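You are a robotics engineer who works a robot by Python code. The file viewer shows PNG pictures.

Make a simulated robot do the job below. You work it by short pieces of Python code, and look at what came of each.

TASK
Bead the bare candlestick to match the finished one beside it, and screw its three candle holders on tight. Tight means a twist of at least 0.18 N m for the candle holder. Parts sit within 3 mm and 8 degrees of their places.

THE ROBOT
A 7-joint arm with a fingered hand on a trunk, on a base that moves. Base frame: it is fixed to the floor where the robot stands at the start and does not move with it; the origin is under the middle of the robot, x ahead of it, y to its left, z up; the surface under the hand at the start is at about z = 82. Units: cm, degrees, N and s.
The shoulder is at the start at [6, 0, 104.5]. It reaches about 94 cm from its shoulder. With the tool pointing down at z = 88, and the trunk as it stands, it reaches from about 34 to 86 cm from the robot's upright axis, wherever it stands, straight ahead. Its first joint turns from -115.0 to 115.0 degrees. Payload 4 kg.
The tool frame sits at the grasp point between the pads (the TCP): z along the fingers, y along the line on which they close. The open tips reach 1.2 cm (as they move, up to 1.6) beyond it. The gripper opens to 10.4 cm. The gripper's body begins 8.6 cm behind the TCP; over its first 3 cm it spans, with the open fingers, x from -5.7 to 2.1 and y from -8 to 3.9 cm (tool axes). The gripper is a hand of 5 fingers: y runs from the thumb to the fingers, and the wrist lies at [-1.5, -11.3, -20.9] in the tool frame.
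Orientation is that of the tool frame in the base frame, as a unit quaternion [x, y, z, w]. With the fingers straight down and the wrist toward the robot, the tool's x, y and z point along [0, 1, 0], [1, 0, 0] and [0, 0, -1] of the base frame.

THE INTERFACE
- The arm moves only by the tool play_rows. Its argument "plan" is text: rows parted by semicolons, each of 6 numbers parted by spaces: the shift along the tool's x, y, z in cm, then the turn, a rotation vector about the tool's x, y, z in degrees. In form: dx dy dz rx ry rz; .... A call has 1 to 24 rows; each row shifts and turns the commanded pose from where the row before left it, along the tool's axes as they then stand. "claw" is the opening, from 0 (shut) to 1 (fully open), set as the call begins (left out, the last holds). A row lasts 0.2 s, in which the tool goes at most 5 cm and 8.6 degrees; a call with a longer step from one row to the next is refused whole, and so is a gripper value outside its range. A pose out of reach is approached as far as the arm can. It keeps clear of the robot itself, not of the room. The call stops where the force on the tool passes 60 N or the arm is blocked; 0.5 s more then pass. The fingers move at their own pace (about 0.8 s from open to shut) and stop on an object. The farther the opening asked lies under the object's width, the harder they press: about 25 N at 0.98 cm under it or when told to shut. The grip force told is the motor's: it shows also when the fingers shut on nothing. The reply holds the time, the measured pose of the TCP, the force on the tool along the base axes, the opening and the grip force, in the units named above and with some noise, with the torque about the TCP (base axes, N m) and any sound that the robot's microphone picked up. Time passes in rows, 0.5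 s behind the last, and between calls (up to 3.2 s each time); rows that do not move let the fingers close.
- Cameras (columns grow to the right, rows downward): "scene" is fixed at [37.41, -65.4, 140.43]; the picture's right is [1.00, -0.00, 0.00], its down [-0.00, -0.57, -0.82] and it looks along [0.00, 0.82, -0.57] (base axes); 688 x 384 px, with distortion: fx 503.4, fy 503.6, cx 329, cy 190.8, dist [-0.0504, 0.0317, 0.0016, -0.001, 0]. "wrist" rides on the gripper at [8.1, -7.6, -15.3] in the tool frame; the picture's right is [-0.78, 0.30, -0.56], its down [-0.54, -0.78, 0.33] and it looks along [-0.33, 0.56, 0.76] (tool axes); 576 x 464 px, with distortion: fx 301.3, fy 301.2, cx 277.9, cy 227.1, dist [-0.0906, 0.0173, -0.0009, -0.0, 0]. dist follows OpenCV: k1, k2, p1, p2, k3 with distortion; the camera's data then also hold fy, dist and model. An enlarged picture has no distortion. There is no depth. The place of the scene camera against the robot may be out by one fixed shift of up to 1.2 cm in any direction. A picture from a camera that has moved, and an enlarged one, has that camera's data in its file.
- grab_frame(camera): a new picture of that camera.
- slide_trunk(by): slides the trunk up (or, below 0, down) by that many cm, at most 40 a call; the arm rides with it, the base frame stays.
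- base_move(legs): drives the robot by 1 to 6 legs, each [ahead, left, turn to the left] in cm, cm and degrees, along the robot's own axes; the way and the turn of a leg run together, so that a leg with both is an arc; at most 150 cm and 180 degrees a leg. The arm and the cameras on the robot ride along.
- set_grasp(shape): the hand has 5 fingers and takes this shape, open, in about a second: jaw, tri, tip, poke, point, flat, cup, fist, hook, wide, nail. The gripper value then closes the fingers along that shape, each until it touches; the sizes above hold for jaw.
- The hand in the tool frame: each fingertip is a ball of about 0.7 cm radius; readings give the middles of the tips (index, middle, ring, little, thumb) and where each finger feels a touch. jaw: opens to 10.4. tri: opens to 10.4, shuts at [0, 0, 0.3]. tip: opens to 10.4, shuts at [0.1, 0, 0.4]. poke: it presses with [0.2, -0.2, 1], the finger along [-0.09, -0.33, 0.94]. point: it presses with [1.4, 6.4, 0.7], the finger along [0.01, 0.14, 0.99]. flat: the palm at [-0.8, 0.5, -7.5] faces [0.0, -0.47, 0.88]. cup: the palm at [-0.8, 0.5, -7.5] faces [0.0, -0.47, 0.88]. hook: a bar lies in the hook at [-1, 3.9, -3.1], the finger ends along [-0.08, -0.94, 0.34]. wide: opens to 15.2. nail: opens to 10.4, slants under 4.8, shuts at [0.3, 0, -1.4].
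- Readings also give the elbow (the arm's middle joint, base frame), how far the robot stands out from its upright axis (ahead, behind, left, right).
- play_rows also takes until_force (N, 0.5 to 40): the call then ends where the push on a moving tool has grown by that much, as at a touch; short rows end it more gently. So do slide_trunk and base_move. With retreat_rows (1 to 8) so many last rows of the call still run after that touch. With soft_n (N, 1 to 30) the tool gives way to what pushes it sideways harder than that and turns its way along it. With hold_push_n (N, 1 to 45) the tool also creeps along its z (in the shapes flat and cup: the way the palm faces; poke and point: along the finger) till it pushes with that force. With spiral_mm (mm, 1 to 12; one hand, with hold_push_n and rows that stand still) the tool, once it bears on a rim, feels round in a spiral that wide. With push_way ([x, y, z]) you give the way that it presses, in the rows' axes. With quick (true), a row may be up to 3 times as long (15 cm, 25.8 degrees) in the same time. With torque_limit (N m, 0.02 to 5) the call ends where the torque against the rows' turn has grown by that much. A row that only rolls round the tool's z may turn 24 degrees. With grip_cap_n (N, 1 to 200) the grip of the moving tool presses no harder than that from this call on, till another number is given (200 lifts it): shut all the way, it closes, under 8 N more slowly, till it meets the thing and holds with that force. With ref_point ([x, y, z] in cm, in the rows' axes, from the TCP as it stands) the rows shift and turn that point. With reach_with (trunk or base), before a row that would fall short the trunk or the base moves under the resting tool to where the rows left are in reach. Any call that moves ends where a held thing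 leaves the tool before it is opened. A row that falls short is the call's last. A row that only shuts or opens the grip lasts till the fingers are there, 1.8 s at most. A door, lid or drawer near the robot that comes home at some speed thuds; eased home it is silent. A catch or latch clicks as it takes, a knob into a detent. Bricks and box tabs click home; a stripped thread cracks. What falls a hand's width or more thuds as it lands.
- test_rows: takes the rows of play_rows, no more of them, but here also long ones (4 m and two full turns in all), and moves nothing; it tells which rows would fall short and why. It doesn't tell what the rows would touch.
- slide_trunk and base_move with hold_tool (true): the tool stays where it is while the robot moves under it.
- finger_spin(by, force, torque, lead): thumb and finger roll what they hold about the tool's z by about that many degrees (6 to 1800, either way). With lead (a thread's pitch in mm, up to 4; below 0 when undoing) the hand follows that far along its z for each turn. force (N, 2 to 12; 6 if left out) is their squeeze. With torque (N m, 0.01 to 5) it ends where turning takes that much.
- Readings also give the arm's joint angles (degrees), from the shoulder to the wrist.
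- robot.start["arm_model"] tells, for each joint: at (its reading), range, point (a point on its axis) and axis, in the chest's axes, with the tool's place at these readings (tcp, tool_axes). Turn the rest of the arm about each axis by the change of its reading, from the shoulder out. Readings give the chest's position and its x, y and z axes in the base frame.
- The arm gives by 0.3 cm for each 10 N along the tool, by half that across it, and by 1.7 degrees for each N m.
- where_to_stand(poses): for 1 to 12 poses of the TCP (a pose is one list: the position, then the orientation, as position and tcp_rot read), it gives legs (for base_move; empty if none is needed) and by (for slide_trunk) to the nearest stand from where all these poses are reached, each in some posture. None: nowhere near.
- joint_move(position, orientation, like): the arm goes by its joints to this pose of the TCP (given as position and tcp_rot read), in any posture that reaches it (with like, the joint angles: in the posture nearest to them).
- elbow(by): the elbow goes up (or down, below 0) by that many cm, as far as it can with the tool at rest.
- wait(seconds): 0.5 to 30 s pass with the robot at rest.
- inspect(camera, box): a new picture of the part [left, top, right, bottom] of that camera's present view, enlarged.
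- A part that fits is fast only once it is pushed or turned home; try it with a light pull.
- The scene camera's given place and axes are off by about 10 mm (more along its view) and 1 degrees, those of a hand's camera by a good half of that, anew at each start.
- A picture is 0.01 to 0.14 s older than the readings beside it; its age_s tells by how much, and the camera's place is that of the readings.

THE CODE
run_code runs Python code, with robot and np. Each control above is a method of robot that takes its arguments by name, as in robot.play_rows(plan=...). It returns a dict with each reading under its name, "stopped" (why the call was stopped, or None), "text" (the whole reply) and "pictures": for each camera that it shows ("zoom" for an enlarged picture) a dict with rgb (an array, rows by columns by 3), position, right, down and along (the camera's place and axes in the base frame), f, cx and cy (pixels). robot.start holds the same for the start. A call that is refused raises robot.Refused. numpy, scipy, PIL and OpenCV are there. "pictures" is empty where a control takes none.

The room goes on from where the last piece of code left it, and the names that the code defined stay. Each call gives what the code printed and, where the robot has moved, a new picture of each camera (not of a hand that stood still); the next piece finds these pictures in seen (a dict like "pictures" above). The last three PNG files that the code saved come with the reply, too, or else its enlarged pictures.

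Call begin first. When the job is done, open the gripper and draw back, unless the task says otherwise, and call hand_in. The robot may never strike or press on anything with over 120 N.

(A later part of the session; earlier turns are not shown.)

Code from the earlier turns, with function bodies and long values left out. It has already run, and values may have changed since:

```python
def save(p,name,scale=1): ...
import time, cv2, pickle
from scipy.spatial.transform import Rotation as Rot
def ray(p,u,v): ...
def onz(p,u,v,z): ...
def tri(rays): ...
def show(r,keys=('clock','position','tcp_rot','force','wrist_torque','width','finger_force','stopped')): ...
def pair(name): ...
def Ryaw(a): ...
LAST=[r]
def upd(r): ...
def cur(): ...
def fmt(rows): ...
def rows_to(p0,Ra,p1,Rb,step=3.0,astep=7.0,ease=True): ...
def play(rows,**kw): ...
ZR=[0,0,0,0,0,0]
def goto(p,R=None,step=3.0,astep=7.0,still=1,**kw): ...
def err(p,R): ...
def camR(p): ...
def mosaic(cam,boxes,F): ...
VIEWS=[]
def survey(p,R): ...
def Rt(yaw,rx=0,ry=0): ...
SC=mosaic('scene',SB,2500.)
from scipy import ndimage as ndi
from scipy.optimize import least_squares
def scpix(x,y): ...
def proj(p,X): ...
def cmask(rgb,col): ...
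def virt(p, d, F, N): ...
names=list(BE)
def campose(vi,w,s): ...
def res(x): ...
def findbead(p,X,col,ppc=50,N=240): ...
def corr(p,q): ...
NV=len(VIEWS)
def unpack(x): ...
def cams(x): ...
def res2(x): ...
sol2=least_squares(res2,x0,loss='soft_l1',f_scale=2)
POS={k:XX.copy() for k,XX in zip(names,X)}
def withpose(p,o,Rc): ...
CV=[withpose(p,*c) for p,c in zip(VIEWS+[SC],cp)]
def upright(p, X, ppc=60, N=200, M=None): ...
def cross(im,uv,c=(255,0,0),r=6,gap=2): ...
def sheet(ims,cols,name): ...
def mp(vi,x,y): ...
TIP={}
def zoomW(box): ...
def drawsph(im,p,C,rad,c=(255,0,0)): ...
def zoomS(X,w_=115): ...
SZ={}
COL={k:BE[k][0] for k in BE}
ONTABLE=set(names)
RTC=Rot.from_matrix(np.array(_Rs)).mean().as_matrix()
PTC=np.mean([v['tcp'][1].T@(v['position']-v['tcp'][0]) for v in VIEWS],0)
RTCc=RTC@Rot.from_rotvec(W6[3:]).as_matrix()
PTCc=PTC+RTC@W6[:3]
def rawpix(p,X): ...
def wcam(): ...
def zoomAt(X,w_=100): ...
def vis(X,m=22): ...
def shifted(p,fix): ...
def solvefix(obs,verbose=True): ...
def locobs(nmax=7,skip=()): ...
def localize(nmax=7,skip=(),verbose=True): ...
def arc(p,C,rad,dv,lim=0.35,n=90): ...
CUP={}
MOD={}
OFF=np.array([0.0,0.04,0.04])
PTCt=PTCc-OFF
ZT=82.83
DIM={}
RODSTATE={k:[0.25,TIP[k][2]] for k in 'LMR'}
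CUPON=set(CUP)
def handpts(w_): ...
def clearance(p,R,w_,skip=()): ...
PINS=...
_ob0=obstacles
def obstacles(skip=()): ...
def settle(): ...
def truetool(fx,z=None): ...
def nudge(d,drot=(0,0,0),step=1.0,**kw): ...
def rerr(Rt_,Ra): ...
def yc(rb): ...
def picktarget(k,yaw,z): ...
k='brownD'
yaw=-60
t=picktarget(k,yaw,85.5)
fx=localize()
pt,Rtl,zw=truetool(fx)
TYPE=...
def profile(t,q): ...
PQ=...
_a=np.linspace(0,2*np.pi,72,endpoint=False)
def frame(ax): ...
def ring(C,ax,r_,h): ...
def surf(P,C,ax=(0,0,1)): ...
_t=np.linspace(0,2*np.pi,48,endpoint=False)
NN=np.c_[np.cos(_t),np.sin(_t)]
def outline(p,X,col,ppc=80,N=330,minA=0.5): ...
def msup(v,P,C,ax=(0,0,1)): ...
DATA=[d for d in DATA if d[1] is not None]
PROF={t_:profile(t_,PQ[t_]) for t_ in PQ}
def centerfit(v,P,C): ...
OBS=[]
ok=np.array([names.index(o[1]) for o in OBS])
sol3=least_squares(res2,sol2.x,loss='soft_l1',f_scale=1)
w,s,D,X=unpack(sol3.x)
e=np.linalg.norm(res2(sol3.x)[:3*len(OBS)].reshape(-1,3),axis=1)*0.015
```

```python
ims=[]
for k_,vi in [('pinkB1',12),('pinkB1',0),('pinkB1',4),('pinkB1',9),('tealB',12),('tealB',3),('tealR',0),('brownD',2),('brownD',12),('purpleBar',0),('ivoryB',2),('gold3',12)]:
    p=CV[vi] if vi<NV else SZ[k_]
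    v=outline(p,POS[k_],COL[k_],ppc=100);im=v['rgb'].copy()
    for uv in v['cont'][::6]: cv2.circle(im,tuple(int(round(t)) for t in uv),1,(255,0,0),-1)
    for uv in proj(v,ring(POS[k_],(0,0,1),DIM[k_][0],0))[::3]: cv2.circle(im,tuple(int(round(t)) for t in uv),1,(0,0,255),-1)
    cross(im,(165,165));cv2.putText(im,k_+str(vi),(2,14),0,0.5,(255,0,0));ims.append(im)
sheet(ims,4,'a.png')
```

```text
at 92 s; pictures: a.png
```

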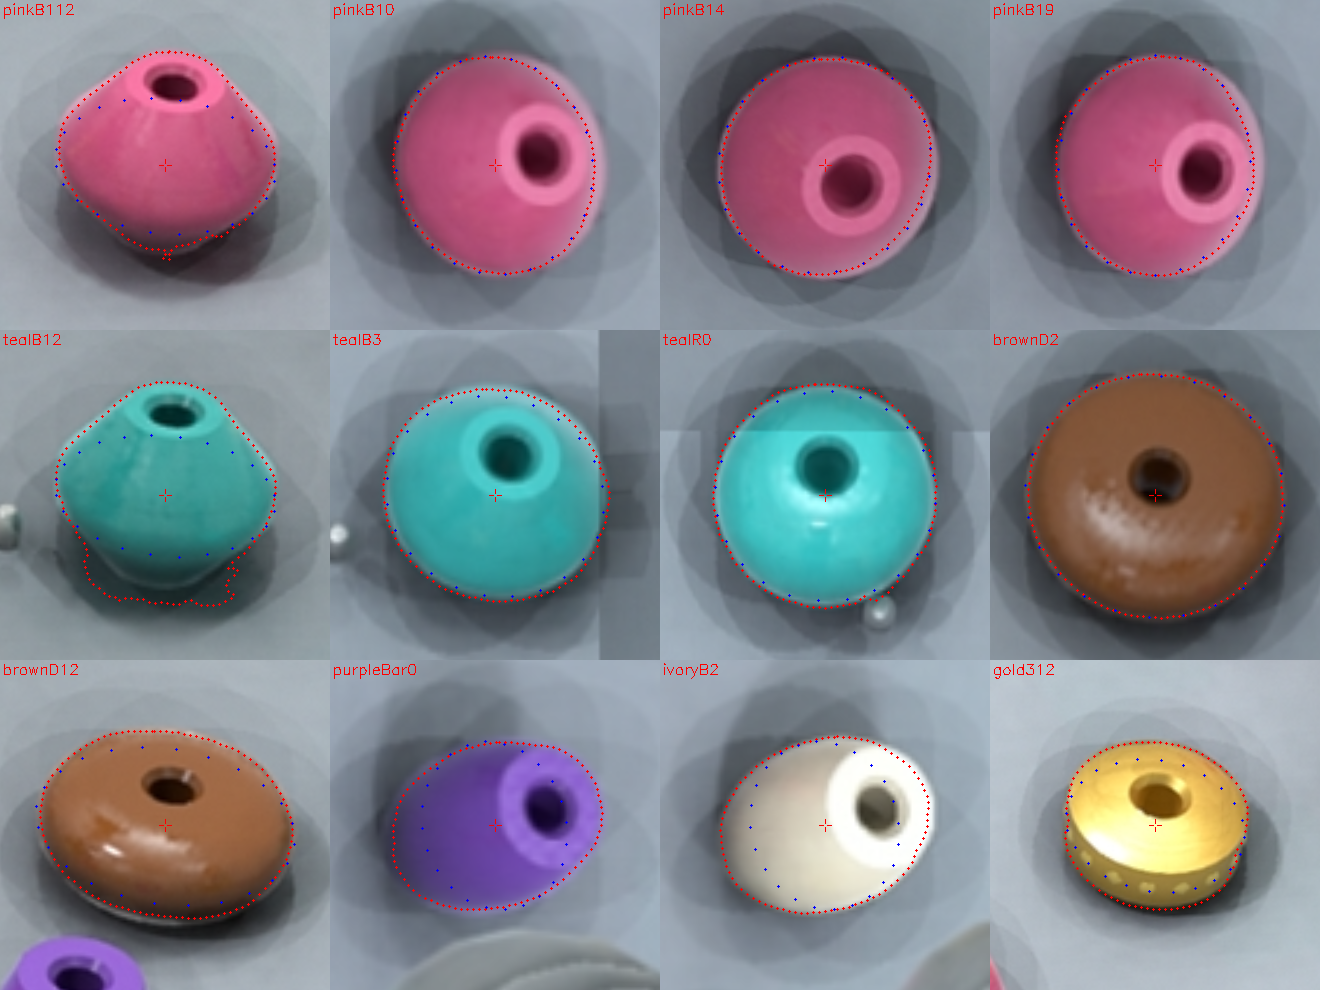

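```python
def grads(v,sig=1.5):
    lab=cv2.cvtColor(v['rgb'],cv2.COLOR_RGB2LAB).astype(np.float32)
    gx=np.stack([ndi.gaussian_filter(lab[...,c],sig,order=(0,1)) for c in range(3)],-1);gy=np.stack([ndi.gaussian_filter(lab[...,c],sig,order=(1,0)) for c in range(3)],-1)
    bad=ndi.binary_dilation(v['rgb'].sum(2)==0,iterations=6); gx[bad]=0;gy[bad]=0
    v['g']=np.concatenate([gx,gy],-1);return v
def normals(uv):
    t=np.roll(uv,-1,0)-np.roll(uv,1,0);n=np.c_[t[:,1],-t[:,0]];n/=np.linalg.norm(n,axis=1,keepdims=True)+1e-9
    return n*np.sign(((uv-uv.mean(0))*n).sum())
def samp(g,uv):
    x=uv[...,0].astype(np.float32).reshape(-1,uv.shape[-2]);y=uv[...,1].astype(np.float32).reshape(-1,uv.shape[-2])
    a=cv2.remap(np.ascontiguousarray(g[...,:3]),x,y,cv2.INTER_LINEAR);b=cv2.remap(np.ascontiguousarray(g[...,3:]),x,y,cv2.INTER_LINEAR)
    return a,b
def escore(v,uv,n,sh=np.zeros((1,2)),signed=False):
    if 'gx' not in v: v['gx']=np.ascontiguousarray(v['g'][...,:3]);v['gy']=np.ascontiguousarray(v['g'][...,3:])
    P=(uv[None]+sh[:,None]).astype(np.float32)
    a=cv2.remap(v['gx'],P[...,0],P[...,1],cv2.INTER_LINEAR);b=cv2.remap(v['gy'],P[...,0],P[...,1],cv2.INTER_LINEAR)
    gn=a*n[None,:,0:1]+b*n[None,:,1:2]
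    m=np.maximum(gn[...,0],0) if signed else np.linalg.norm(gn,axis=-1)
    return np.sqrt(m+0.1).mean(1)
def grid(r_,st): 
    a=np.arange(-r_,r_+1e-6,st);return np.stack(np.meshgrid(a,a),-1).reshape(-1,2)
def search(fn,r_):
    G=grid(r_,1.0);s_=fn(G);b=G[s_.argmax()];G2=b+grid(1.5,0.125);s2=fn(G2)
    wv=np.maximum(s2-(s2.max()-0.01),0);return (G2*wv[:,None]).sum(0)/wv.sum(),s2.max(),np.median(s_)
RH=(0.31,0.235,0.07)
def holecurves(v,T,ax=(0,0,1),RH_=None):
    a,b,c=RH_ or RH
    o=proj(v,ring(T,ax,a,0));i=proj(v,ring(T,ax,b,-c));no,ni=normals(o),normals(i)
    keep=np.array([cv2.pointPolygonTest(o.astype(np.float32),(float(x),float(y)),True)>2 for x,y in i])
    return np.vstack([o,i[keep]]),np.vstack([no,ni[keep]])
def findhole(p,T,rng=0.25,ax=(0,0,1),ppc=100,RH_=None):
    N=int(ppc*(2*rng+1.0))
    v=grads(virt(p,T-p['position'],ppc*np.linalg.norm(T-p['position']),N))
    if (v['rgb'].sum(2)==0).mean()>0.3: return None
    uv,n=holecurves(v,T,ax,RH_)
    sh,sc_,bg=search(lambda G:0.5*escore(v,uv,n,G)+0.5*escore(v,uv,n,G,True),rng*ppc)
    c=np.array([v['cx'],v['cy']])+sh
    return ray(v,*c)[1],sc_,bg,v,uv+sh
HH={'round':1.04,'small':0.85,'bicone':1.0,'barrel':1.25,'gold':0.48,'disc':0.6}
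TOP={k_:np.array([*POS[k_][:2],ZT+2*HH[TYPE[k_]]]) for k_ in names}
def collect(rng):
    O=[];ims=[]
    for vi,p in enumerate(CV):
        for k_ in names:
            if (POS[k_]-p['position'])@p['along']<8: continue
            if vi<NV and not any(o[0]==vi and o[1]==k_ for o in OBS_c): continue
            if vi==NV and k_=='xbrown': continue
            o=findhole(p if vi<NV else SZ[k_],TOP[k_],rng)
            if o is None: continue
            O.append((vi,k_,camR(p).T@o[0],o[1],o[2]))
            im=o[3]['rgb'].copy()
            for uv in o[4][::4]: cv2.circle(im,tuple(int(round(t)) for t in uv),0,(0,255,0),-1)
            ims.append(im)
    return O,ims
OBS_c=[]
for vi,p in enumerate(CV[:NV]):
    for k_ in names:
        o=findbead(p,POS[k_],COL[k_],N=200)
        if o and o[1]>0.9 and np.linalg.norm(np.cross(POS[k_]-p['position'],o[0]))<0.2: OBS_c.append((vi,k_))
OBS,ims=collect(0.25)
oi=np.array([o[0] for o in OBS]);ok=np.array([names.index(o[1]) for o in OBS]);od=np.array([o[2] for o in OBS])
x0=sol2.x.copy();x0[12+6*NV:]=np.array([TOP[k_] for k_ in names]).ravel()
sol3=least_squares(res2,x0,loss='cauchy',f_scale=1)
w,s,D,X=unpack(sol3.x)
e=np.linalg.norm(res2(sol3.x)[:3*len(OBS)].reshape(-1,3),axis=1)*0.015
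print('wrist',w[:3],np.degrees(w[3:6]),'scene',s[:3],np.degrees(s[3:]))
print(len(OBS),'median',np.median(e),np.percentile(e,90),e.max())
for k_,XX in zip(names,X): print(k_,XX,XX-POS[k_],(ok==names.index(k_)).sum(),e[ok==names.index(k_)].max().round(3))
sheet(ims[::3],9,'a.png');print(np.round([o[3] for o in OBS[::3]],1),np.round([o[4] for o in OBS[::3]],1))
```

```text
wrist [ 0.06   0.01  -0.603] [-0.417 -0.447  0.106] scene [-0.491  1.952  2.186] [ 0.123  0.184 -0.157]
168 median 0.0025706798738845413 0.005467987060429175 0.08105492570731129
purpleA [49.599 32.56  84.767] [0.029 0.035 0.858] 7 0.004
tealR [48.34  26.846 84.751] [0.004 0.026 0.896] 7 0.003
xpurple [42.849 24.292 84.655] [0.006 0.023 0.966] 8 0.005
ivoryA [45.809 21.184 85.152] [-0.004  0.015  1.075] 10 0.005
xpink [34.23  16.849 85.138] [-0.012  0.025  0.981] 4 0.005
xbrown [45.538 15.485 84.732] [0.005 0.014 0.828] 9 0.081
tealB [52.043 16.69  84.641] [0.006 0.013 0.926] 11 0.003
tealD1 [54.755 12.4   83.838] [0.007 0.005 0.463] 12 0.007
tealD2 [60.684  7.151 83.843] [ 0.012 -0.01   0.448] 11 0.008
brownD [56.583  6.1   83.83 ] [ 0.02  -0.009  0.398] 10 0.004
pinkB1 [50.35   4.072 84.634] [ 0.002 -0.016  0.937] 12 0.006
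purpleBar [54.674  1.426 85.132] [ 0.005 -0.015  0.954] 12 0.008
pinkB2 [ 57.671 -11.68   84.623] [ 0.03  -0.05   0.892] 6 0.004
ivoryB [ 57.767 -15.749  85.125] [-0.003 -0.052  1.023] 6 0.004
ivoryD [ 48.829 -14.808  83.826] [-0.024 -0.058  0.41 ] 8 0.005
pinkR [ 51.428 -18.758  84.328] [-0.002 -0.064  0.602] 9 0.008
purpleB [ 43.495 -19.114  84.72 ] [-0.022 -0.078  0.785] 8 0.007
gold1 [36.591 11.798 83.628] [-0.016  0.011  0.247] 9 0.004
gold2 [58.415 30.62  83.662] [0.033 0.028 0.365] 2 0.002
gold3 [ 54.4   -16.192  83.622] [-0.015 -0.049  0.299] 7 0.009
[2.8 2.9 2.9 2.7 2.6 2.9 3.4 3.1 3.4 2.8 3.2 3.  3.6 2.9 3.4 3.2 3.  2.7 3.3 3.1 2.9 2.8 3.1 2.9 3.6 3.  2.9 3.8 2.4 2.8 3.2 2.6 2.4 2.7 2.9 2.5 3.7 3.  2.6
 2.6 2.7 3.1 3.2 2.6 2.6 2.6 3.1 3.1 3.  3.4 3.4 3.4 3.5 3.4 3.8 3.3] [1.2 1.  1.2 1.1 1.2 1.2 1.3 1.1 1.3 1.2 1.2 1.4 1.2 1.1 1.2 1.3 1.1 1.  1.1 1.2 1.3 1.3 1.1 1.  1.2 1.3 1.2 1.4 1.1 1.1 1.2 1.1 1.1 1.2 1.4 1.2 1.5 1.2 1.
 1.2 1.1 1.3 1.3 0.9 1.1 1.1 1.3 1.1 1.2 1.3 1.3 1.2 1.  1.1 1.  1.2]
at 92 s; pictures: a.png
```

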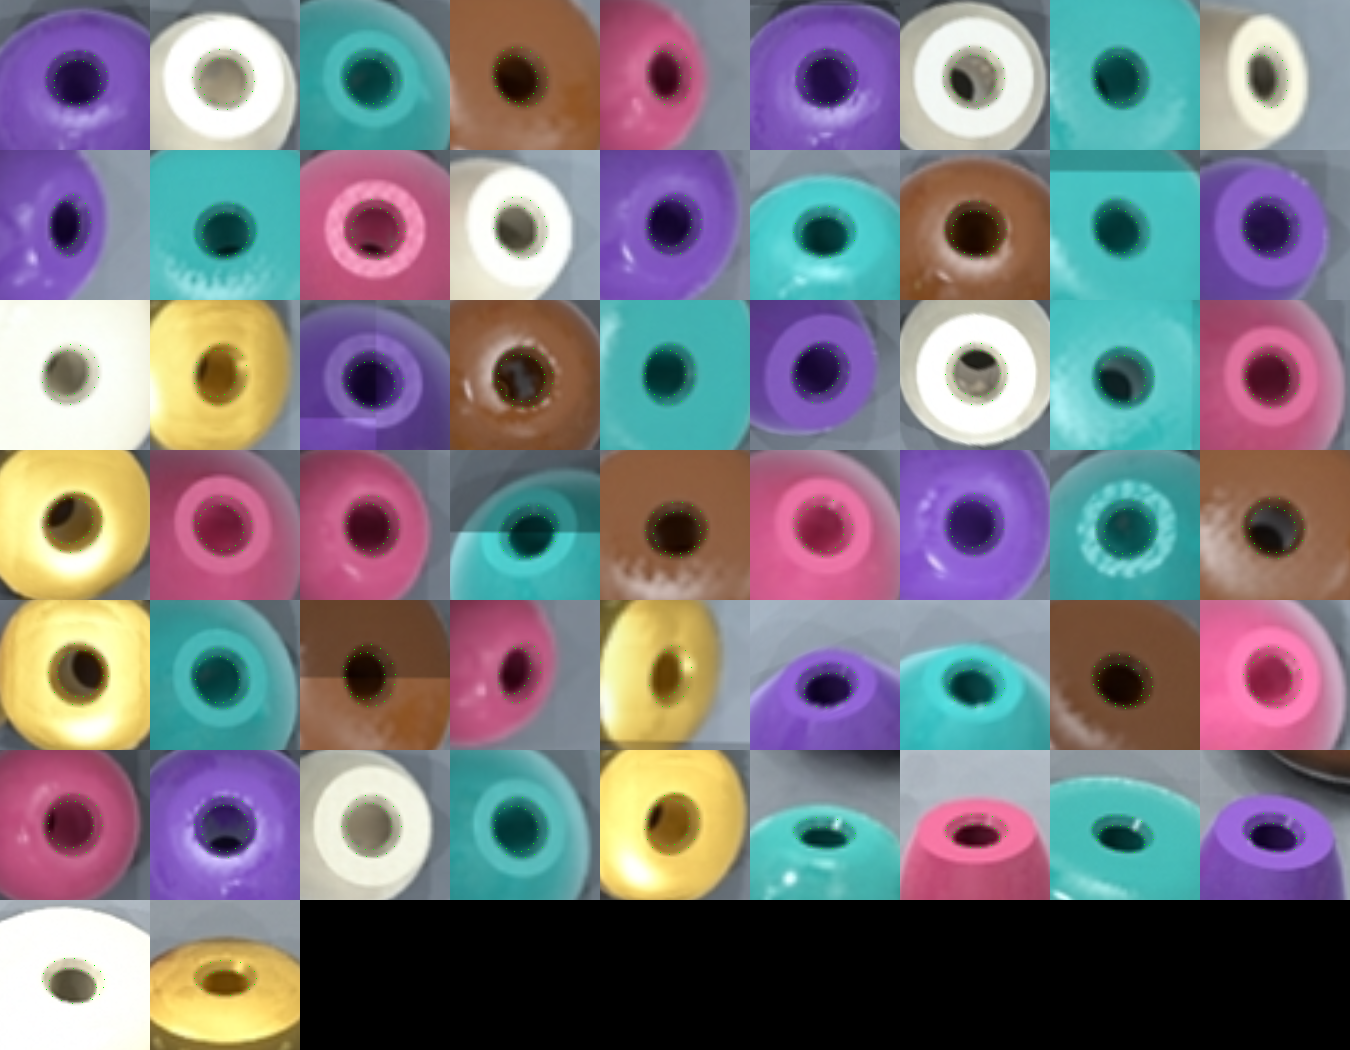

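```python
W6,S6=w.copy(),s.copy(); cp=cams(sol3.x)
CV=[withpose(p,*c) for p,c in zip(VIEWS+[SC],cp)]
for k_ in SZ: SZ[k_]=withpose(SZ[k_],*cp[NV])
TOP={k_:XX.copy() for k_,XX in zip(names,X)}
HV=[]
for o,ee in zip(OBS,e):
    if ee<0.01:
        p=CV[o[0]] if o[0]<NV else SZ[o[1]]
        HV.append((o[1],grads(virt(p,TOP[o[1]]-p['position'],100*np.linalg.norm(TOP[o[1]]-p['position']),130),1.0)))
def ringscore(r_,h,far=False):
    s_=[]
    for k_,v in HV[::2]:
        uv=proj(v,ring(TOP[k_],(0,0,1),r_,h));s_.append(escore(v,uv,normals(uv))[0])
    return np.mean(s_)
hs=np.arange(-0.2,0.17,0.03);print('     ',hs)
for r_ in np.arange(0.2,0.36,0.015): print('%.3f'%r_,np.round([ringscore(r_,h) for h in hs],2))
```

```text
[-0.2  -0.17 -0.14 -0.11 -0.08 -0.05 -0.02  0.01  0.04  0.07  0.1   0.13  0.16]
0.200 [2.1  2.15 2.25 2.36 2.46 2.43 2.29 2.12 2.   1.93 1.88 1.83 1.8 ]
0.215 [2.18 2.32 2.54 2.79 2.96 2.89 2.62 2.32 2.11 2.   1.92 1.86 1.84]
0.230 [2.29 2.51 2.77 3.06 3.23 3.11 2.76 2.4  2.16 2.03 1.96 1.91 1.9 ]
0.245 [2.37 2.6  2.84 3.06 3.16 3.02 2.68 2.36 2.17 2.07 2.02 2.   1.98]
0.260 [2.38 2.57 2.76 2.87 2.87 2.71 2.5  2.32 2.24 2.2  2.14 2.1  2.06]
0.275 [2.33 2.48 2.61 2.64 2.58 2.52 2.51 2.52 2.49 2.43 2.33 2.23 2.13]
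0.290 [2.24 2.36 2.46 2.49 2.51 2.65 2.85 2.97 2.91 2.74 2.55 2.36 2.18]
0.305 [2.1  2.21 2.29 2.38 2.53 2.82 3.16 3.32 3.22 2.96 2.7  2.44 2.2 ]
0.320 [1.95 2.03 2.11 2.22 2.45 2.76 3.11 3.27 3.16 2.9  2.62 2.37 2.16]
0.335 [1.8  1.84 1.89 1.98 2.15 2.39 2.64 2.77 2.7  2.53 2.33 2.17 2.04]
0.350 [1.67 1.68 1.69 1.7  1.75 1.82 1.89 1.96 1.99 1.98 1.94 1.92 1.88]
at 92 s; pictures: none, as the robot has not moved
```

```python
from scipy.optimize import minimize
from scipy.spatial import ConvexHull
RH=(0.312,0.235,0.08)
def sil(v,P,C,ax=(0,0,1),n=96):
    uv=proj(v,surf(P,C,ax));h=uv[ConvexHull(uv).vertices];h=np.vstack([h,h[:1]])
    L=np.r_[0,np.cumsum(np.linalg.norm(np.diff(h,axis=0),axis=1))];t=np.linspace(0,L[-1],n,endpoint=False)
    o=np.c_[np.interp(t,L,h[:,0]),np.interp(t,L,h[:,1])];return o,normals(o)
def profile(t,q):
    if t in('round','small'):
        a=np.linspace(0,np.arccos(0.31/q[0]),9); P=np.c_[q[0]*np.cos(a),q[1]*np.sin(a)/np.sin(a[-1])]
        if len(q)>2:
            a=np.linspace(0,np.arcsin(min(1,q[1]/q[2])),9); P=np.c_[q[0]*np.cos(a),q[2]*np.sin(a)]
    elif t=='bicone': P=np.array([[q[0],0],[q[0]-0.02,q[3]],[q[2],q[1]]])
    elif t=='barrel':
        s_=np.linspace(0,1,6);P=np.c_[q[0]-(q[0]-q[2])*s_**2,q[1]*s_]
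    elif t=='gold': P=np.array([[q[0],0],[q[0],q[2]],[q[3],q[1]]])
    elif t=='disc':
        a=np.linspace(0,np.pi/2,10);P=np.c_[q[0]*np.abs(np.cos(a))**(2/q[2]),q[1]*np.sin(a)**(2/q[2])]
    return np.vstack([P*[1,-1],P])
SV={}
for o in OBS:
    p=CV[o[0]] if o[0]<NV else SZ[o[1]];C=TOP[o[1]]-[0,0,HH[TYPE[o[1]]]];d=C-p['position']
    if -d[2]/np.linalg.norm(d)<0.85: SV.setdefault(TYPE[o[1]],[]).append((o[1],grads(virt(p,d,80*np.linalg.norm(d),280),1.8),o[0]))
PQ0={'round':[1.1,0.95,1.05],'small':[0.9,0.75,0.85],'bicone':[1.1,0.9,0.5,0.08],'barrel':[0.85,1.15,0.6],'gold':[0.9,0.4,0.25,0.35],'disc':[1.3,0.5,2.5]}
ims=[]
for t_ in PQ0:
    ds=sorted(SV[t_],key=lambda d:-d[2])[:9]
    def f(q): return -np.mean([escore(v,*sil(v,profile(t_,q),TOP[k_]-[0,0,q[1]]))[0] for k_,v,_ in ds])
    q0=np.array(PQ0[t_]);s_=minimize(f,q0,method='Nelder-Mead',options=dict(initial_simplex=np.vstack([q0,q0+np.diag(np.where(q0>2,0.3,-0.04))]),xatol=2e-3,fatol=1e-3))
    PQ[t_]=s_.x;print(t_,s_.x,s_.fun,'table',np.mean([TOP[k_][2] for k_,_,_ in ds])-2*s_.x[1])
    for k_,v,_ in (ds[0],ds[-1]):
        im=v['rgb'].copy()
        for uv in sil(v,profile(t_,s_.x),TOP[k_]-[0,0,s_.x[1]])[0]: cv2.circle(im,tuple(int(round(t)) for t in uv),0,(255,0,0),-1)
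        ims.append(im)
sheet(ims,4,'a.png')
```

```text
round [1.072 0.969 1.126] -2.1834508273109106 table 82.81179550779139
small [0.88  0.761 0.922] -1.9756377447093432 table 82.80488609735055
bicone [1.101 0.912 0.5   0.062] -2.239457081798943 table 82.8171619436311
barrel [0.848 1.147 0.606] -2.5747376951660588 table 82.84082126886253
gold [0.889 0.427 0.234 0.329] -2.4608041293697043 table 82.77792875439282
disc [1.289 0.482 3.045] -2.2503123979382935 table 82.87070589424839
at 92 s; pictures: a.png
```

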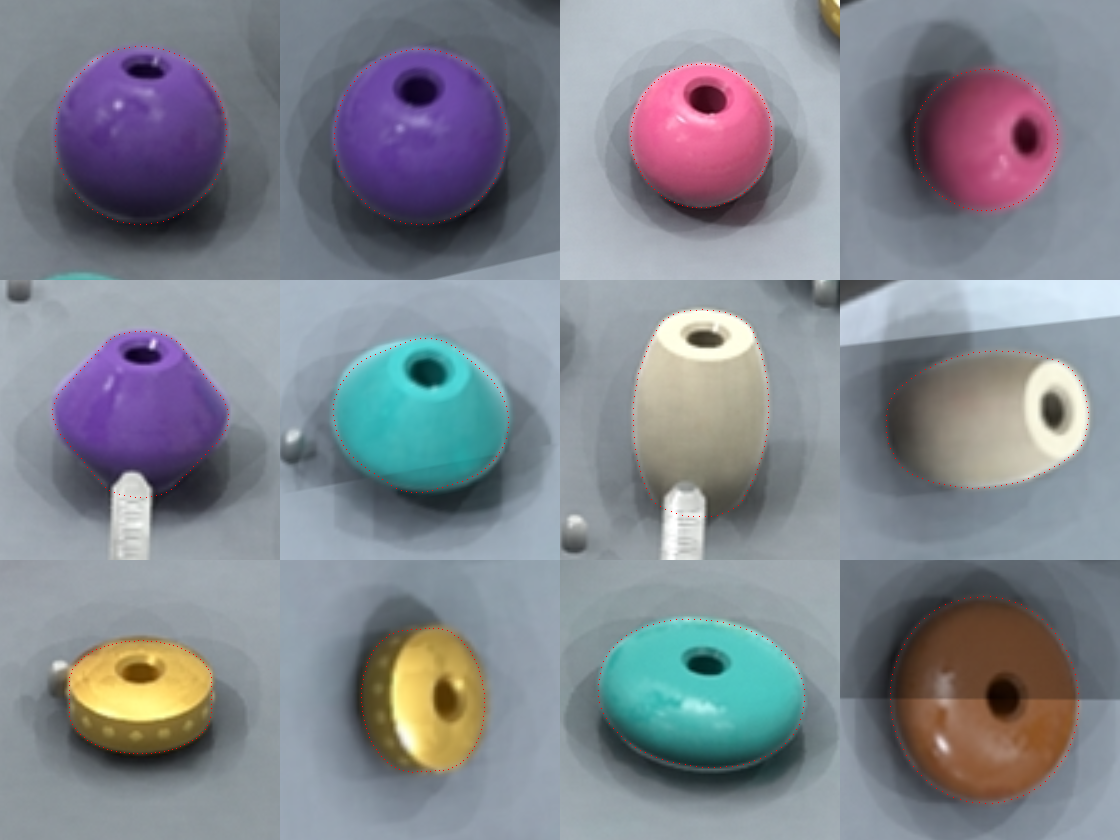

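```python
HH={'round':0.955,'small':0.75,'bicone':0.905,'barrel':1.15,'gold':0.4,'disc':0.5}
PQ['gold'][1]=0.41;PQ['disc'][1]=0.5;PQ['disc'][2]=2.9
PROF={t_:profile(t_,PQ[t_]) for t_ in PQ}
for k_ in names: POS[k_]=TOP[k_]-[0,0,HH[TYPE[k_]]]; DIM[k_]=(DIM[k_][0],HH[TYPE[k_]])
RTCc=RTC@Rot.from_rotvec(W6[3:]).as_matrix(); PTCc=PTC+RTC@W6[:3]; PTCt=PTCc-OFF
RODP=np.array([[0.1,0],[0.19,-0.16],[0.19,-0.8]])
def findtip(p,T,rng=0.15,ppc=120):
    N=int(ppc*(2*rng+1.4))
    v=grads(virt(p,T-p['position'],ppc*np.linalg.norm(T-p['position']),N),1.3)
    if (v['rgb'].sum(2)==0).mean()>0.3: return None
    uv=proj(v,ring(T,(0,0,1),0.098,0));n=normals(uv);s_,sn=sil(v,RODP,T)
    lo=proj(v,T-[0,0,0.8]);hi=proj(v,T);keep=((s_-lo)@(hi-lo))>0
    sh,sc_,bg=search(lambda G:0.5*escore(v,uv,n,G)+0.5*escore(v,s_[keep],sn[keep],G),rng*ppc)
    return ray(v,*(np.array([v['cx'],v['cy']])+sh))[1],sc_,bg,v,np.vstack([uv[::3],s_[keep]])+sh
ims=[]
good={'L':[0,1,3,4,5,7,8,9,10,11],'M':[0,1,2,3,6,7,8,9,10],'R':[2,3,6,7,8,10,1,9]}
for k_ in 'LMR':
    rs=[]
    for vi in good[k_]:
        o=findtip(CV[vi],TIP[k_]);rs.append((CV[vi]['position'],o[0]));im=o[3]['rgb'].copy()
        for uv in o[4]: cv2.circle(im,tuple(int(round(t)) for t in uv),0,(255,0,0),-1)
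        ims.append(im[30:-30,30:-30])
    X_,e_=tri(rs);rs=[a for a,b in zip(rs,e_) if b<max(0.03,np.median(e_)*1.5)];X_,e2=tri(rs);print(k_,X_,X_-TIP[k_],np.round(e_,3));TIP[k_]=X_
sheet(ims,9,'a.png')
HANDPOLY=np.array([[262,250],[300,195],[375,170],[576,290],[576,464],[445,464],[385,335],[305,352],[255,330],[262,305],[300,305],[325,275],[290,272]],np.float32)
EXTRA={}
def locobs(nmax=6,skip=(),tips=()):
    obs=[];zs=[];c=wcam()
    LM=[(k_,TOP[k_],findhole) for k_ in ONTABLE if k_ not in skip]+[('tip'+k_,TIP[k_],findtip) for k_ in tips]
    LM=[l for l in LM if vis(l[1],12) and (c['position']-l[1])[2]/np.linalg.norm(c['position']-l[1])>0.42]
    LM.sort(key=lambda l:np.linalg.norm(l[1]-c['position']))
    for k_,T,fn in LM:
        if len(obs)>=nmax: break
        z=None
        for z_ in zs:
            u,v=proj(z_,T)
            if 60<u<516 and 60<v<400: z=z_;break
        if z is None: z=zoomAt(T,130);zs.append(z)
        o=fn(z,T,0.35)
        if o and o[1]>(2.2 if fn is findhole else 1.5) and o[1]/o[2]>1.7: obs.append((T,z['position'],o[0],k_))
    return obs
def solvefix(obs,verbose=True):
    t=cur()[0]
    def f(x):
        dR=Rot.from_rotvec(x[3:]).as_matrix();out=[]
        for X,o,d,_ in obs: out+=list(np.cross(X-(t+x[:3]+dR@(o-t)),dR@d)/0.008)
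        return np.array(out+list(x[:3]/0.1)+list(np.degrees(x[3:])/0.1))
    s_=least_squares(f,np.zeros(6),loss='soft_l1',f_scale=1.5)
    e=np.linalg.norm(f(s_.x)[:-6].reshape(-1,3),axis=1)*0.008
    if verbose: print('  fix',s_.x[:3],np.degrees(s_.x[3:]),' '.join('%s:%.3f'%(o[3],a) for o,a in zip(obs,e)))
    return t,s_.x[:3],Rot.from_rotvec(s_.x[3:]).as_matrix()
def localize(nmax=6,skip=(),verbose=True,tips=()): return solvefix(locobs(nmax,skip,tips),verbose)
settle();t0=time.time()
t=picktarget(k,yaw,85.5);fx=localize(); pt,Rtl,zw=truetool(fx); print(t-pt,rerr(yaw,Rtl),err(t,yaw),time.time()-t0)
```

```text
L [41.595  6.422 93.817] [-0.023 -0.034 -0.026] [0.005 0.001 0.001 0.005 0.001 0.003 0.016 0.005 0.005 0.008]
M [43.522  0.103 96.343] [-0.009 -0.01  -0.005] [0.008 0.005 0.003 0.007 0.005 0.005 0.021 0.006 0.012]
R [45.454 -6.22  93.807] [-0.022  0.029 -0.036] [0.011 0.003 0.003 0.011 0.019 0.004 0.007 0.003]
  fix [ 0.107 -0.164  0.04 ] [-0.055 -0.005 -0.035] tealD1:0.003 tealD2:0.000 brownD:0.004 ivoryB:0.002
[ 0.081 -0.016  0.164] [-0.109  0.318  0.081] (array([ 0.225, -0.067,  0.17 ]), array([-0.17 ,  0.192, -0.018])) 6.4356160163879395
at 92 s; pictures: scene, wrist, a.png
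```

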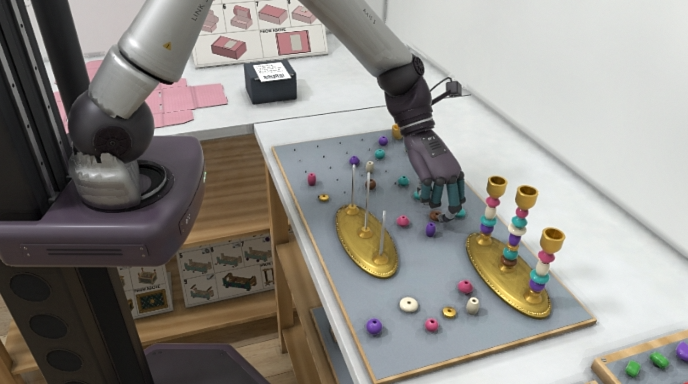

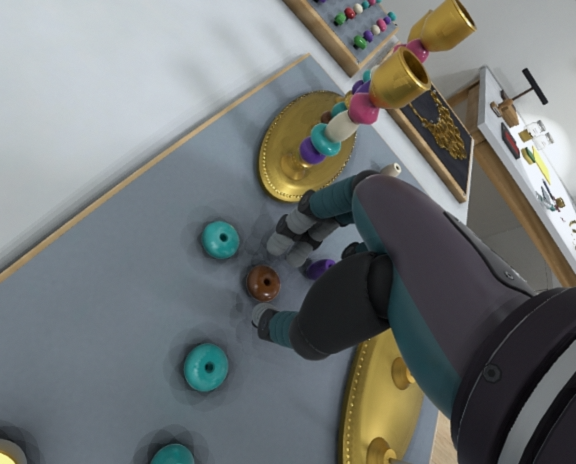

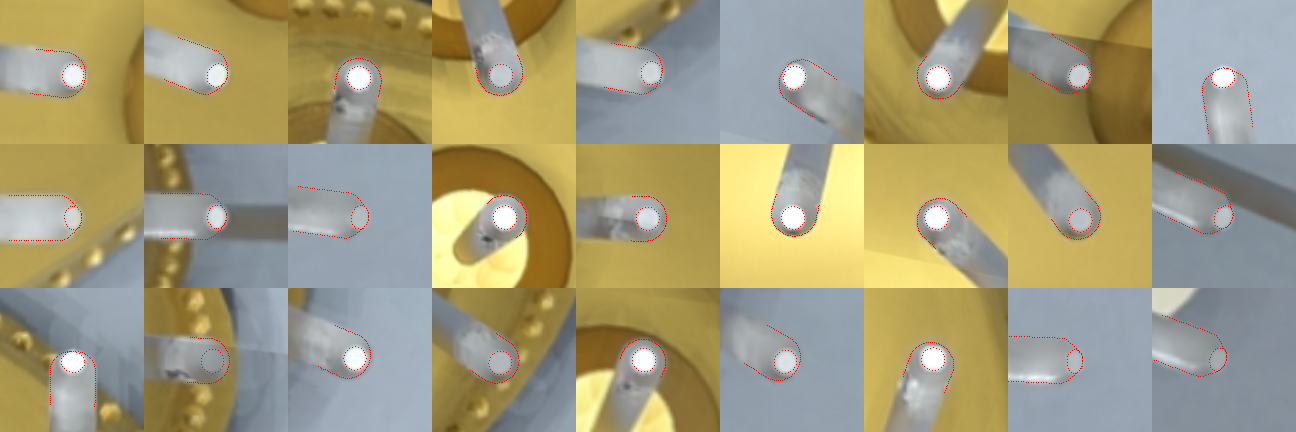

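```python
def servo(t,R,tol=0.035,n=5,gain=1.0,tips=(),skip=(),ztol=0.06,verbose=False,off=np.zeros(3),rot=True):
    if np.isscalar(R): R=Ryaw(R)
    for i in range(n+1):
        settle(); fx=localize(skip=skip,tips=tips,verbose=verbose or i==0); pt,Rtl,zw=truetool(fx); e=t-(pt+Rtl@off); re=rerr(R,Rtl)
        print('  err',e,re.round(2),'rep',np.array(LAST[0]['position'])-pt,'F',LAST[0].get('mean force'))
        if (np.hypot(e[0],e[1])<tol and abs(e[2])<ztol) or i==n: break
        if np.linalg.norm(e)>1.0: print('too far');break
        nudge(e*gain,re if (rot and np.linalg.norm(re)>0.5) else (0,0,0))
    return pt,Rtl,zw,fx
pt,Rtl,zw,fx=servo(picktarget(k,yaw,85.5),yaw)
nudge([0,0,-1.1],step=0.4)
pt,Rtl,zw,fx=servo(picktarget(k,yaw,84.4),yaw)
save(zw,'a.png');save(zoomS(POS[k]+[0,0,1.0]),'b.png')
```

```text
fix [ 0.097 -0.165  0.041] [-0.055 -0.005 -0.035] tealD1:0.003 tealD2:0.000 brownD:0.004 ivoryB:0.002
  err [ 0.081 -0.015  0.163] [-0.11  0.32  0.08] rep [-0.144  0.052 -0.007] F [-0.35, 0.24, -0.05]
  err [-0.011 -0.002 -0.065] [-0.11  0.31  0.08] rep [-0.097 -0.005  0.105] F [0.09, 0.24, 0.14]
  err [-0.004 -0.092  0.014] [-0.09  0.26  0.08] rep [-0.14   0.055  0.044] F [0.25, -0.03, -0.34]
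  err [ 0.01   0.027 -0.011] [-0.08  0.27  0.08] rep [-0.146  0.004  0.049] F [-0.2, -0.19, -0.07]
  fix [ 0.176  0.031 -0.05 ] [ 0.011 -0.023 -0.014] tealD1:0.002 tealD2:0.004 brownD:0.005
  err [-0.037  0.063 -0.063] [-0.07 -0.33  0.12] rep [-0.082  0.04   0.027] F [0.14, -0.04, 0.28]
  err [ 0.081 -0.019  0.024] [-0.03 -0.24  0.09] rep [-0.174 -0.012  0.144] F [0.47, -0.27, -0.12]
  err [-0.009  0.1   -0.001] [ 0.01 -0.26  0.1 ] rep [-0.064  0.047  0.209] F [-0.09, 0.34, 0.07]
  err [-0.102  0.001  0.065] [ 0.01 -0.22  0.06] rep [-0.207  0.069  0.055] F [0.02, 0.1, -0.06]
  err [ 0.116 -0.087 -0.059] [-0.   -0.26  0.1 ] rep [-0.19   0.04   0.171] F [0.08, 0.06, -0.06]
  err [ 0.02   0.02  -0.097] [-0.1 -0.3  0.1] rep [0.014 0.077 0.083] F [0.09, 0.16, 0.11]
at 103 s; pictures: scene, wrist, a.png, b.png
```

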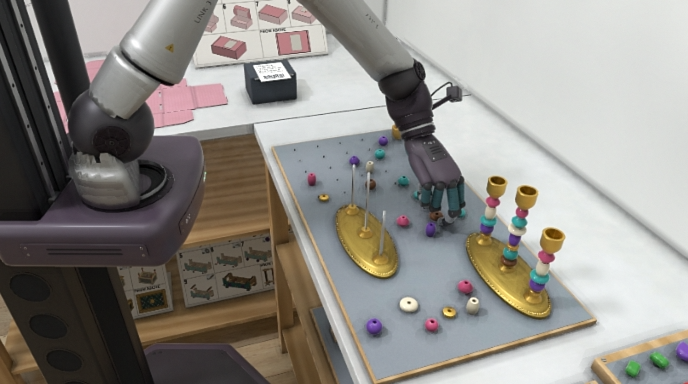

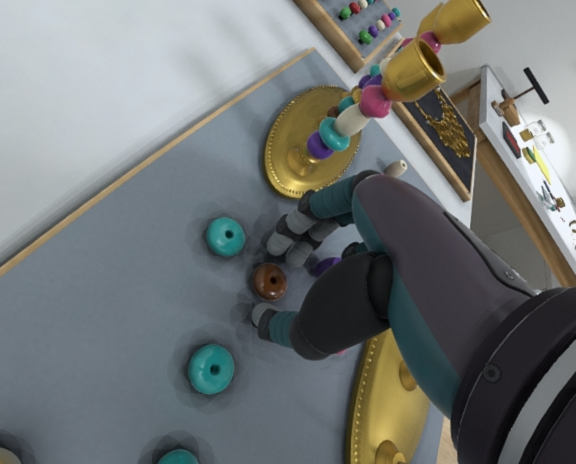

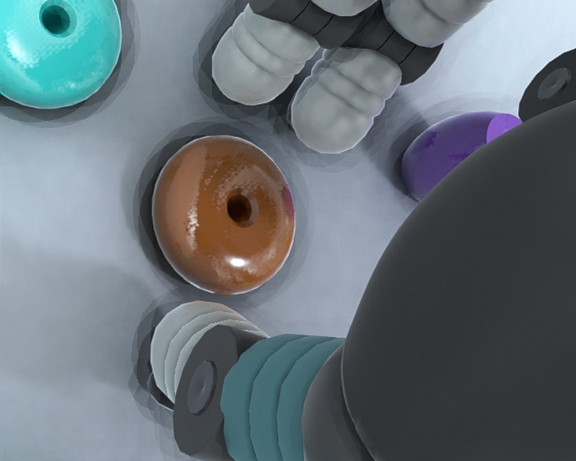

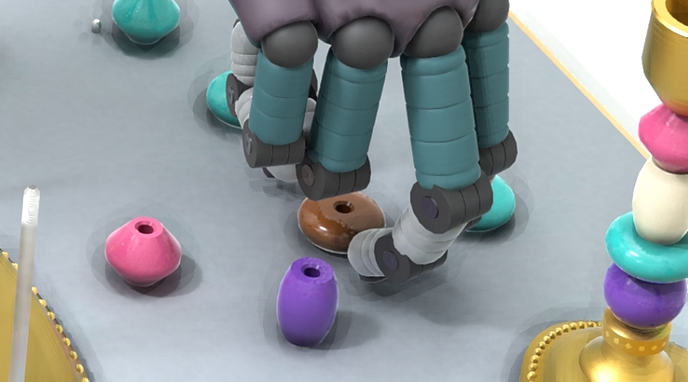

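```python
def where(**kw):
    fx=localize(verbose=False,**kw); return truetool(fx)
t=picktarget(k,yaw,84.5)
def test(rows,label):
    r=play(rows); a=where()[0]; settle(); b=where()[0]; print(label,a-t,b-t,np.array(LAST[0]['position'])-b,LAST[0]['joint angles'])
for i in range(3): test([ZR,ZR],'zero')
for i in range(4): test([[0.01,0,0,0,0,0],ZR],'tiny')
for i in range(4): test([[0,0,0.05*(-1)**i,0,0,0],ZR],'z')
```

```text
zero [-0.023 -0.02  -0.003] [-0.022 -0.021 -0.003] [0.017 0.078 0.083] [-19.0, 39.8, 0.3, 97.9, -52.3, 48.5, 117.4]
zero [-0.022 -0.02  -0.002] [-0.022 -0.021 -0.005] [0.016 0.078 0.085] [-19.0, 39.8, 0.3, 97.9, -52.3, 48.5, 117.4]
zero [-0.021 -0.019 -0.001] [-0.022 -0.02  -0.002] [0.017 0.077 0.082] [-19.0, 39.8, 0.3, 97.9, -52.3, 48.5, 117.4]
tiny [-0.02  -0.118 -0.1  ] [-0.022 -0.137 -0.094] [-0.114 -0.056 -0.016] [-18.9, 39.8, 0.2, 97.9, -52.4, 48.3, 117.4]
tiny [ 0.085 -0.048 -0.165] [ 0.06  -0.087 -0.126] [-0.155 -0.036  0.126] [-18.9, 40.0, 0.3, 97.7, -52.3, 48.3, 117.4]
tiny [ 0.061 -0.086 -0.124] [ 0.061 -0.086 -0.125] [-0.156 -0.037  0.125] [-18.9, 40.0, 0.3, 97.7, -52.4, 48.3, 117.4]
tiny [ 0.061 -0.086 -0.125] [ 0.061 -0.086 -0.126] [-0.157 -0.037  0.126] [-18.9, 40.0, 0.3, 97.7, -52.4, 48.3, 117.4]
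z [ 0.159 -0.088 -0.185] [ 0.153 -0.098 -0.192] [-0.048  0.005  0.062] [-18.9, 40.1, 0.2, 97.6, -52.4, 48.3, 117.3]
z [ 0.149 -0.095 -0.188] [ 0.138 -0.106 -0.163] [-0.053  0.003  0.063] [-18.9, 40.1, 0.2, 97.6, -52.3, 48.3, 117.3]
z [ 0.141 -0.106 -0.162] [ 0.141 -0.103 -0.161] [-0.046  0.     0.061] [-18.9, 40.1, 0.2, 97.6, -52.3, 48.3, 117.3]
z [ 0.127 -0.04  -0.153] [ 0.133 -0.016 -0.141] [-0.128 -0.047 -0.059] [-19.0, 40.1, 0.3, 97.5, -52.3, 48.4, 117.3]
at 114 s; pictures: scene, wrist, 500_zoom.png, 501_zoom.png, 502_zoom.png
```

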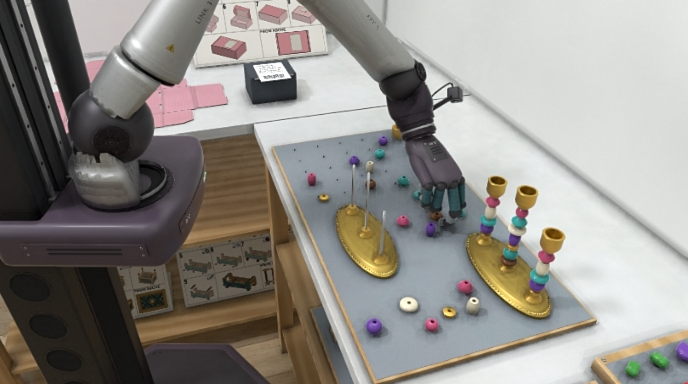

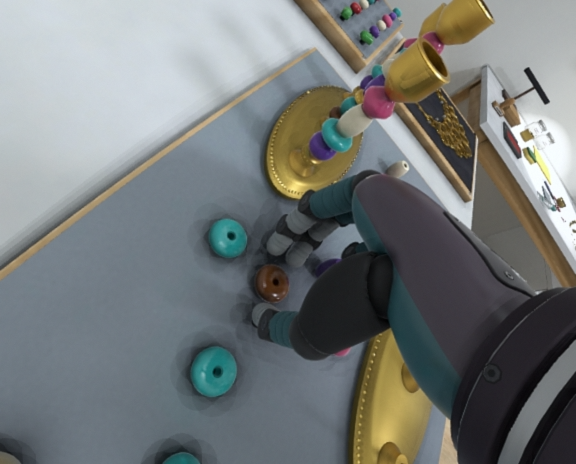

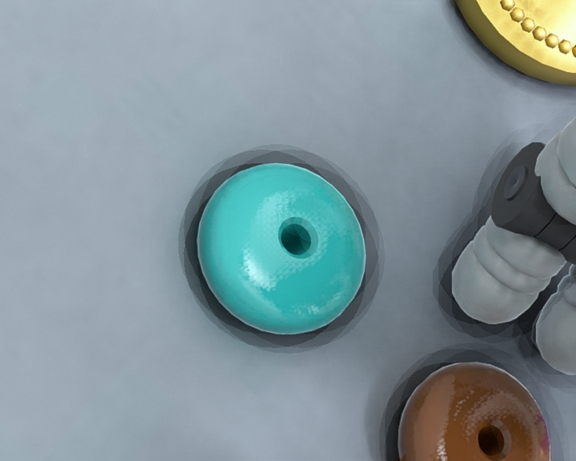

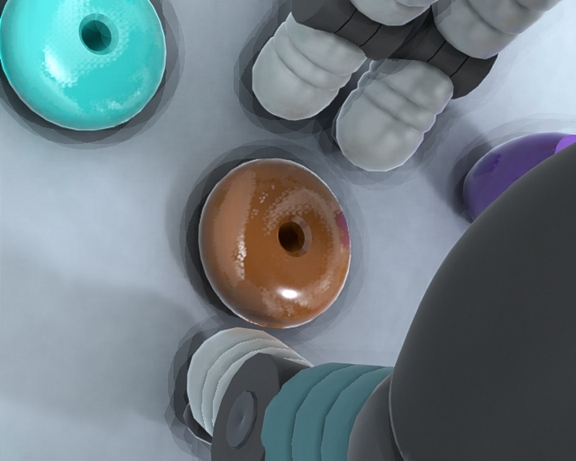

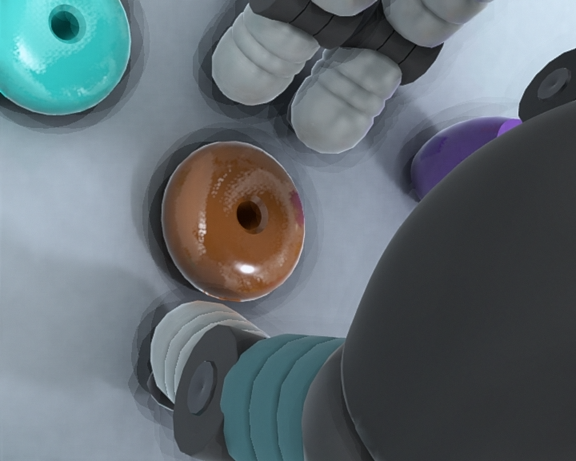

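```python
nudge([-0.13,0.02,0]);settle()
r=play([[0,0,0.1,0,0,0]]*6,until_force=2.5); show(r); settle(); pt,Rtl,zw=where(); print(pt,LAST[0]['mean force']); print(LAST[0]['text'])
save(zw,'a.png');save(zoomS(POS[k]+[0,0,1.0]),'b.png')
```

```text
STOPPED: stopped in row 6: the force on the tool changed by as much as was asked; the commanded pose now lies on the row's line, as far along as the tool got
{'clock': 116.5, 'position': [56.48, 6.24, 84.26], 'tcp_rot': [0.966, 0.258, -0.003, 0.0], 'force': [-0.1, 0.3, -0.2], 'wrist_torque': [-0.01, 0.03, -0.02], 'width': 3.46, 'finger_force': 0.0, 'stopped': "stopped in row 6: the force on the tool changed by as much as was asked; the commanded pose now lies on the row's line, as far along as the tool got"}
[56.53   6.185 84.154] [-0.01, 0.37, -0.38]
clock: 117.0
position: [56.48, 6.24, 84.27]
tcp_rot: [0.966, 0.258, -0.003, -0.001]
force: [1.0, 0.9, -0.1]
mean force: [-0.01, 0.37, -0.38]
wrist_torque: [0.02, 0.01, 0.02]
width: 3.46
finger_force: 0.0
shape: tri
fingertips: [[0.84, 2.35, 0.45], [-0.78, 2.37, 0.41], [-2.53, -0.7, -5.54], [-3.57, -0.84, -6.22], [-0.02, -2.38, 0.29]]
joint angles: [-19.2, 40.2, 0.1, 97.8, -52.4, 48.1, 117.7]
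elbow: [27.18, 7.29, 131.16]
trunk travel left (down, up): [-62.6, 36.4]
robot x, y, heading: [0.33, -0.21, 0.1]
stands out: [60.6, 27.6, 27.6, 27.6]
chest position: [0.17, 0.15, 104.51]
chest axes: [[1.0, 0.0, -0.0016], [0.0, 1.0, -0.0011], [0.0016, 0.0011, 1.0]]
at 117 s; pictures: scene, wrist, a.png, b.png
```

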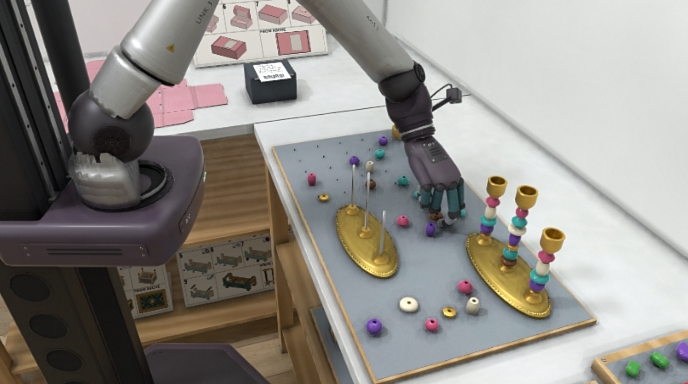

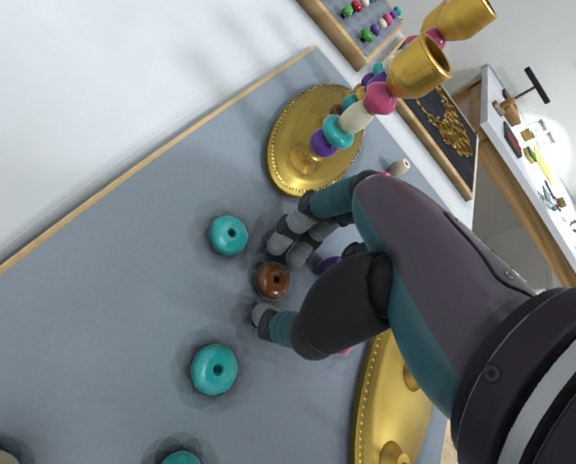

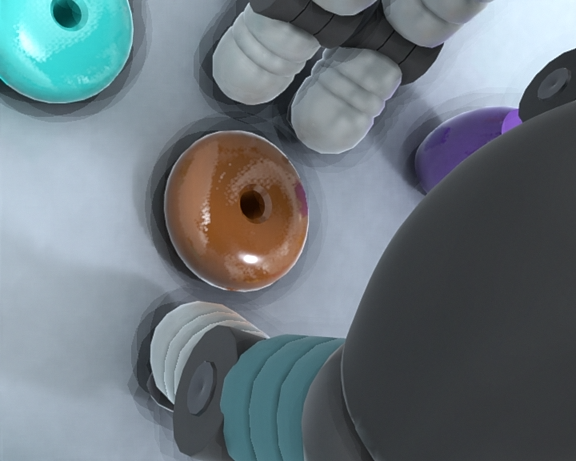

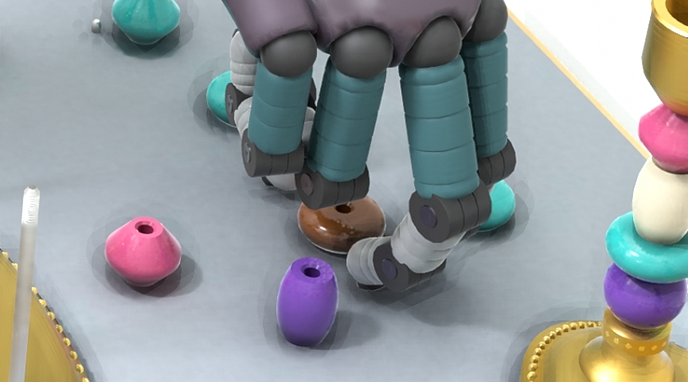

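```python
def grip(cap=5,n=8):
    r=play([ZR]*n,claw=0,grip_cap_n=cap); return r
r=grip(5); print(r['text'])
pt,Rtl,zw=where(skip=(k,)); print(pt); im1=zw['rgb']
r=play([[0,0,-0.3,0,0,0],[0,0,-0.5,0,0,0],[0,0,-0.8,0,0,0],[0,0,-0.8,0,0,0],ZR]); print(r['text'])
zw2=zoomW([225,230,345,340])
sheet([im1,zw2['rgb']],2,'a.png');save(zoomS(cur()[0]),'b.png')
```

```text
clock: 119.5
position: [56.47, 6.22, 84.27]
tcp_rot: [0.966, 0.258, -0.003, -0.001]
force: [-1.1, 0.4, 1.7]
mean force: [-0.09, 0.2, 1.21]
wrist_torque: [0.01, 0.01, -0.03]
width: 1.93
finger_force: 5.1
shape: tri
fingertips: [[0.87, 1.37, 0.49], [-0.81, 1.52, 0.26], [-2.49, -0.58, -6.39], [-3.74, -0.61, -7.01], [0.2, -1.74, 0.37]]
touch: [[0.53, 1.02, 0.49], [-0.61, 1.01, 0.5], -, -, [0.12, -1.34, 0.5]]
joint angles: [-19.1, 40.2, 0.1, 97.8, -52.4, 48.1, 117.7]
elbow: [27.18, 7.29, 131.16]
joints allow a turn about the tool's z of: [130.0, -360.0]
trunk travel left (down, up): [-62.6, 36.4]
robot x, y, heading: [0.33, -0.21, 0.1]
stands out: [60.4, 27.6, 27.6, 27.6]
chest position: [0.15, 0.15, 104.51]
chest axes: [[1.0, 0.0, -0.0015], [0.0, 1.0, -0.0012], [0.0015, 0.0012, 1.0]]
[56.521  6.165 84.168]
STOPPED: stopped in row 5: the held thing left the tool; the commanded pose is now the measured one
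clock: 120.8
position: [56.32, 6.12, 85.53]
tcp_rot: [0.966, 0.258, -0.003, -0.001]
force: [-0.4, 1.0, 0.3]
wrist_torque: [-0.02, -0.02, -0.02]
width: 0.47
finger_force: 0.0
shape: tri
fingertips: [[0.86, 0.97, 0.48], [-0.83, 0.78, 0.39], [-2.48, -0.66, -5.5], [-3.66, -0.8, -6.24], [0.03, -1.31, 0.35]]
joint angles: [-19.1, 38.5, 0.2, 97.9, -51.3, 49.2, 116.0]
elbow: [26.59, 7.05, 131.97]
joints allow a turn about the tool's z of: [130.0, -70.0]
trunk travel left (down, up): [-62.6, 36.4]
robot x, y, heading: [0.33, -0.21, 0.1]
stands out: [60.3, 27.6, 27.6, 27.6]
chest position: [0.19, 0.15, 104.51]
chest axes: [[1.0, 0.0, -0.0018], [0.0, 1.0, -0.0012], [0.0018, 0.0012, 1.0]]
stopped in row 5: the held thing left the tool; the commanded pose is now the measured one
at 121 s; pictures: scene, wrist, a.png, b.png
```

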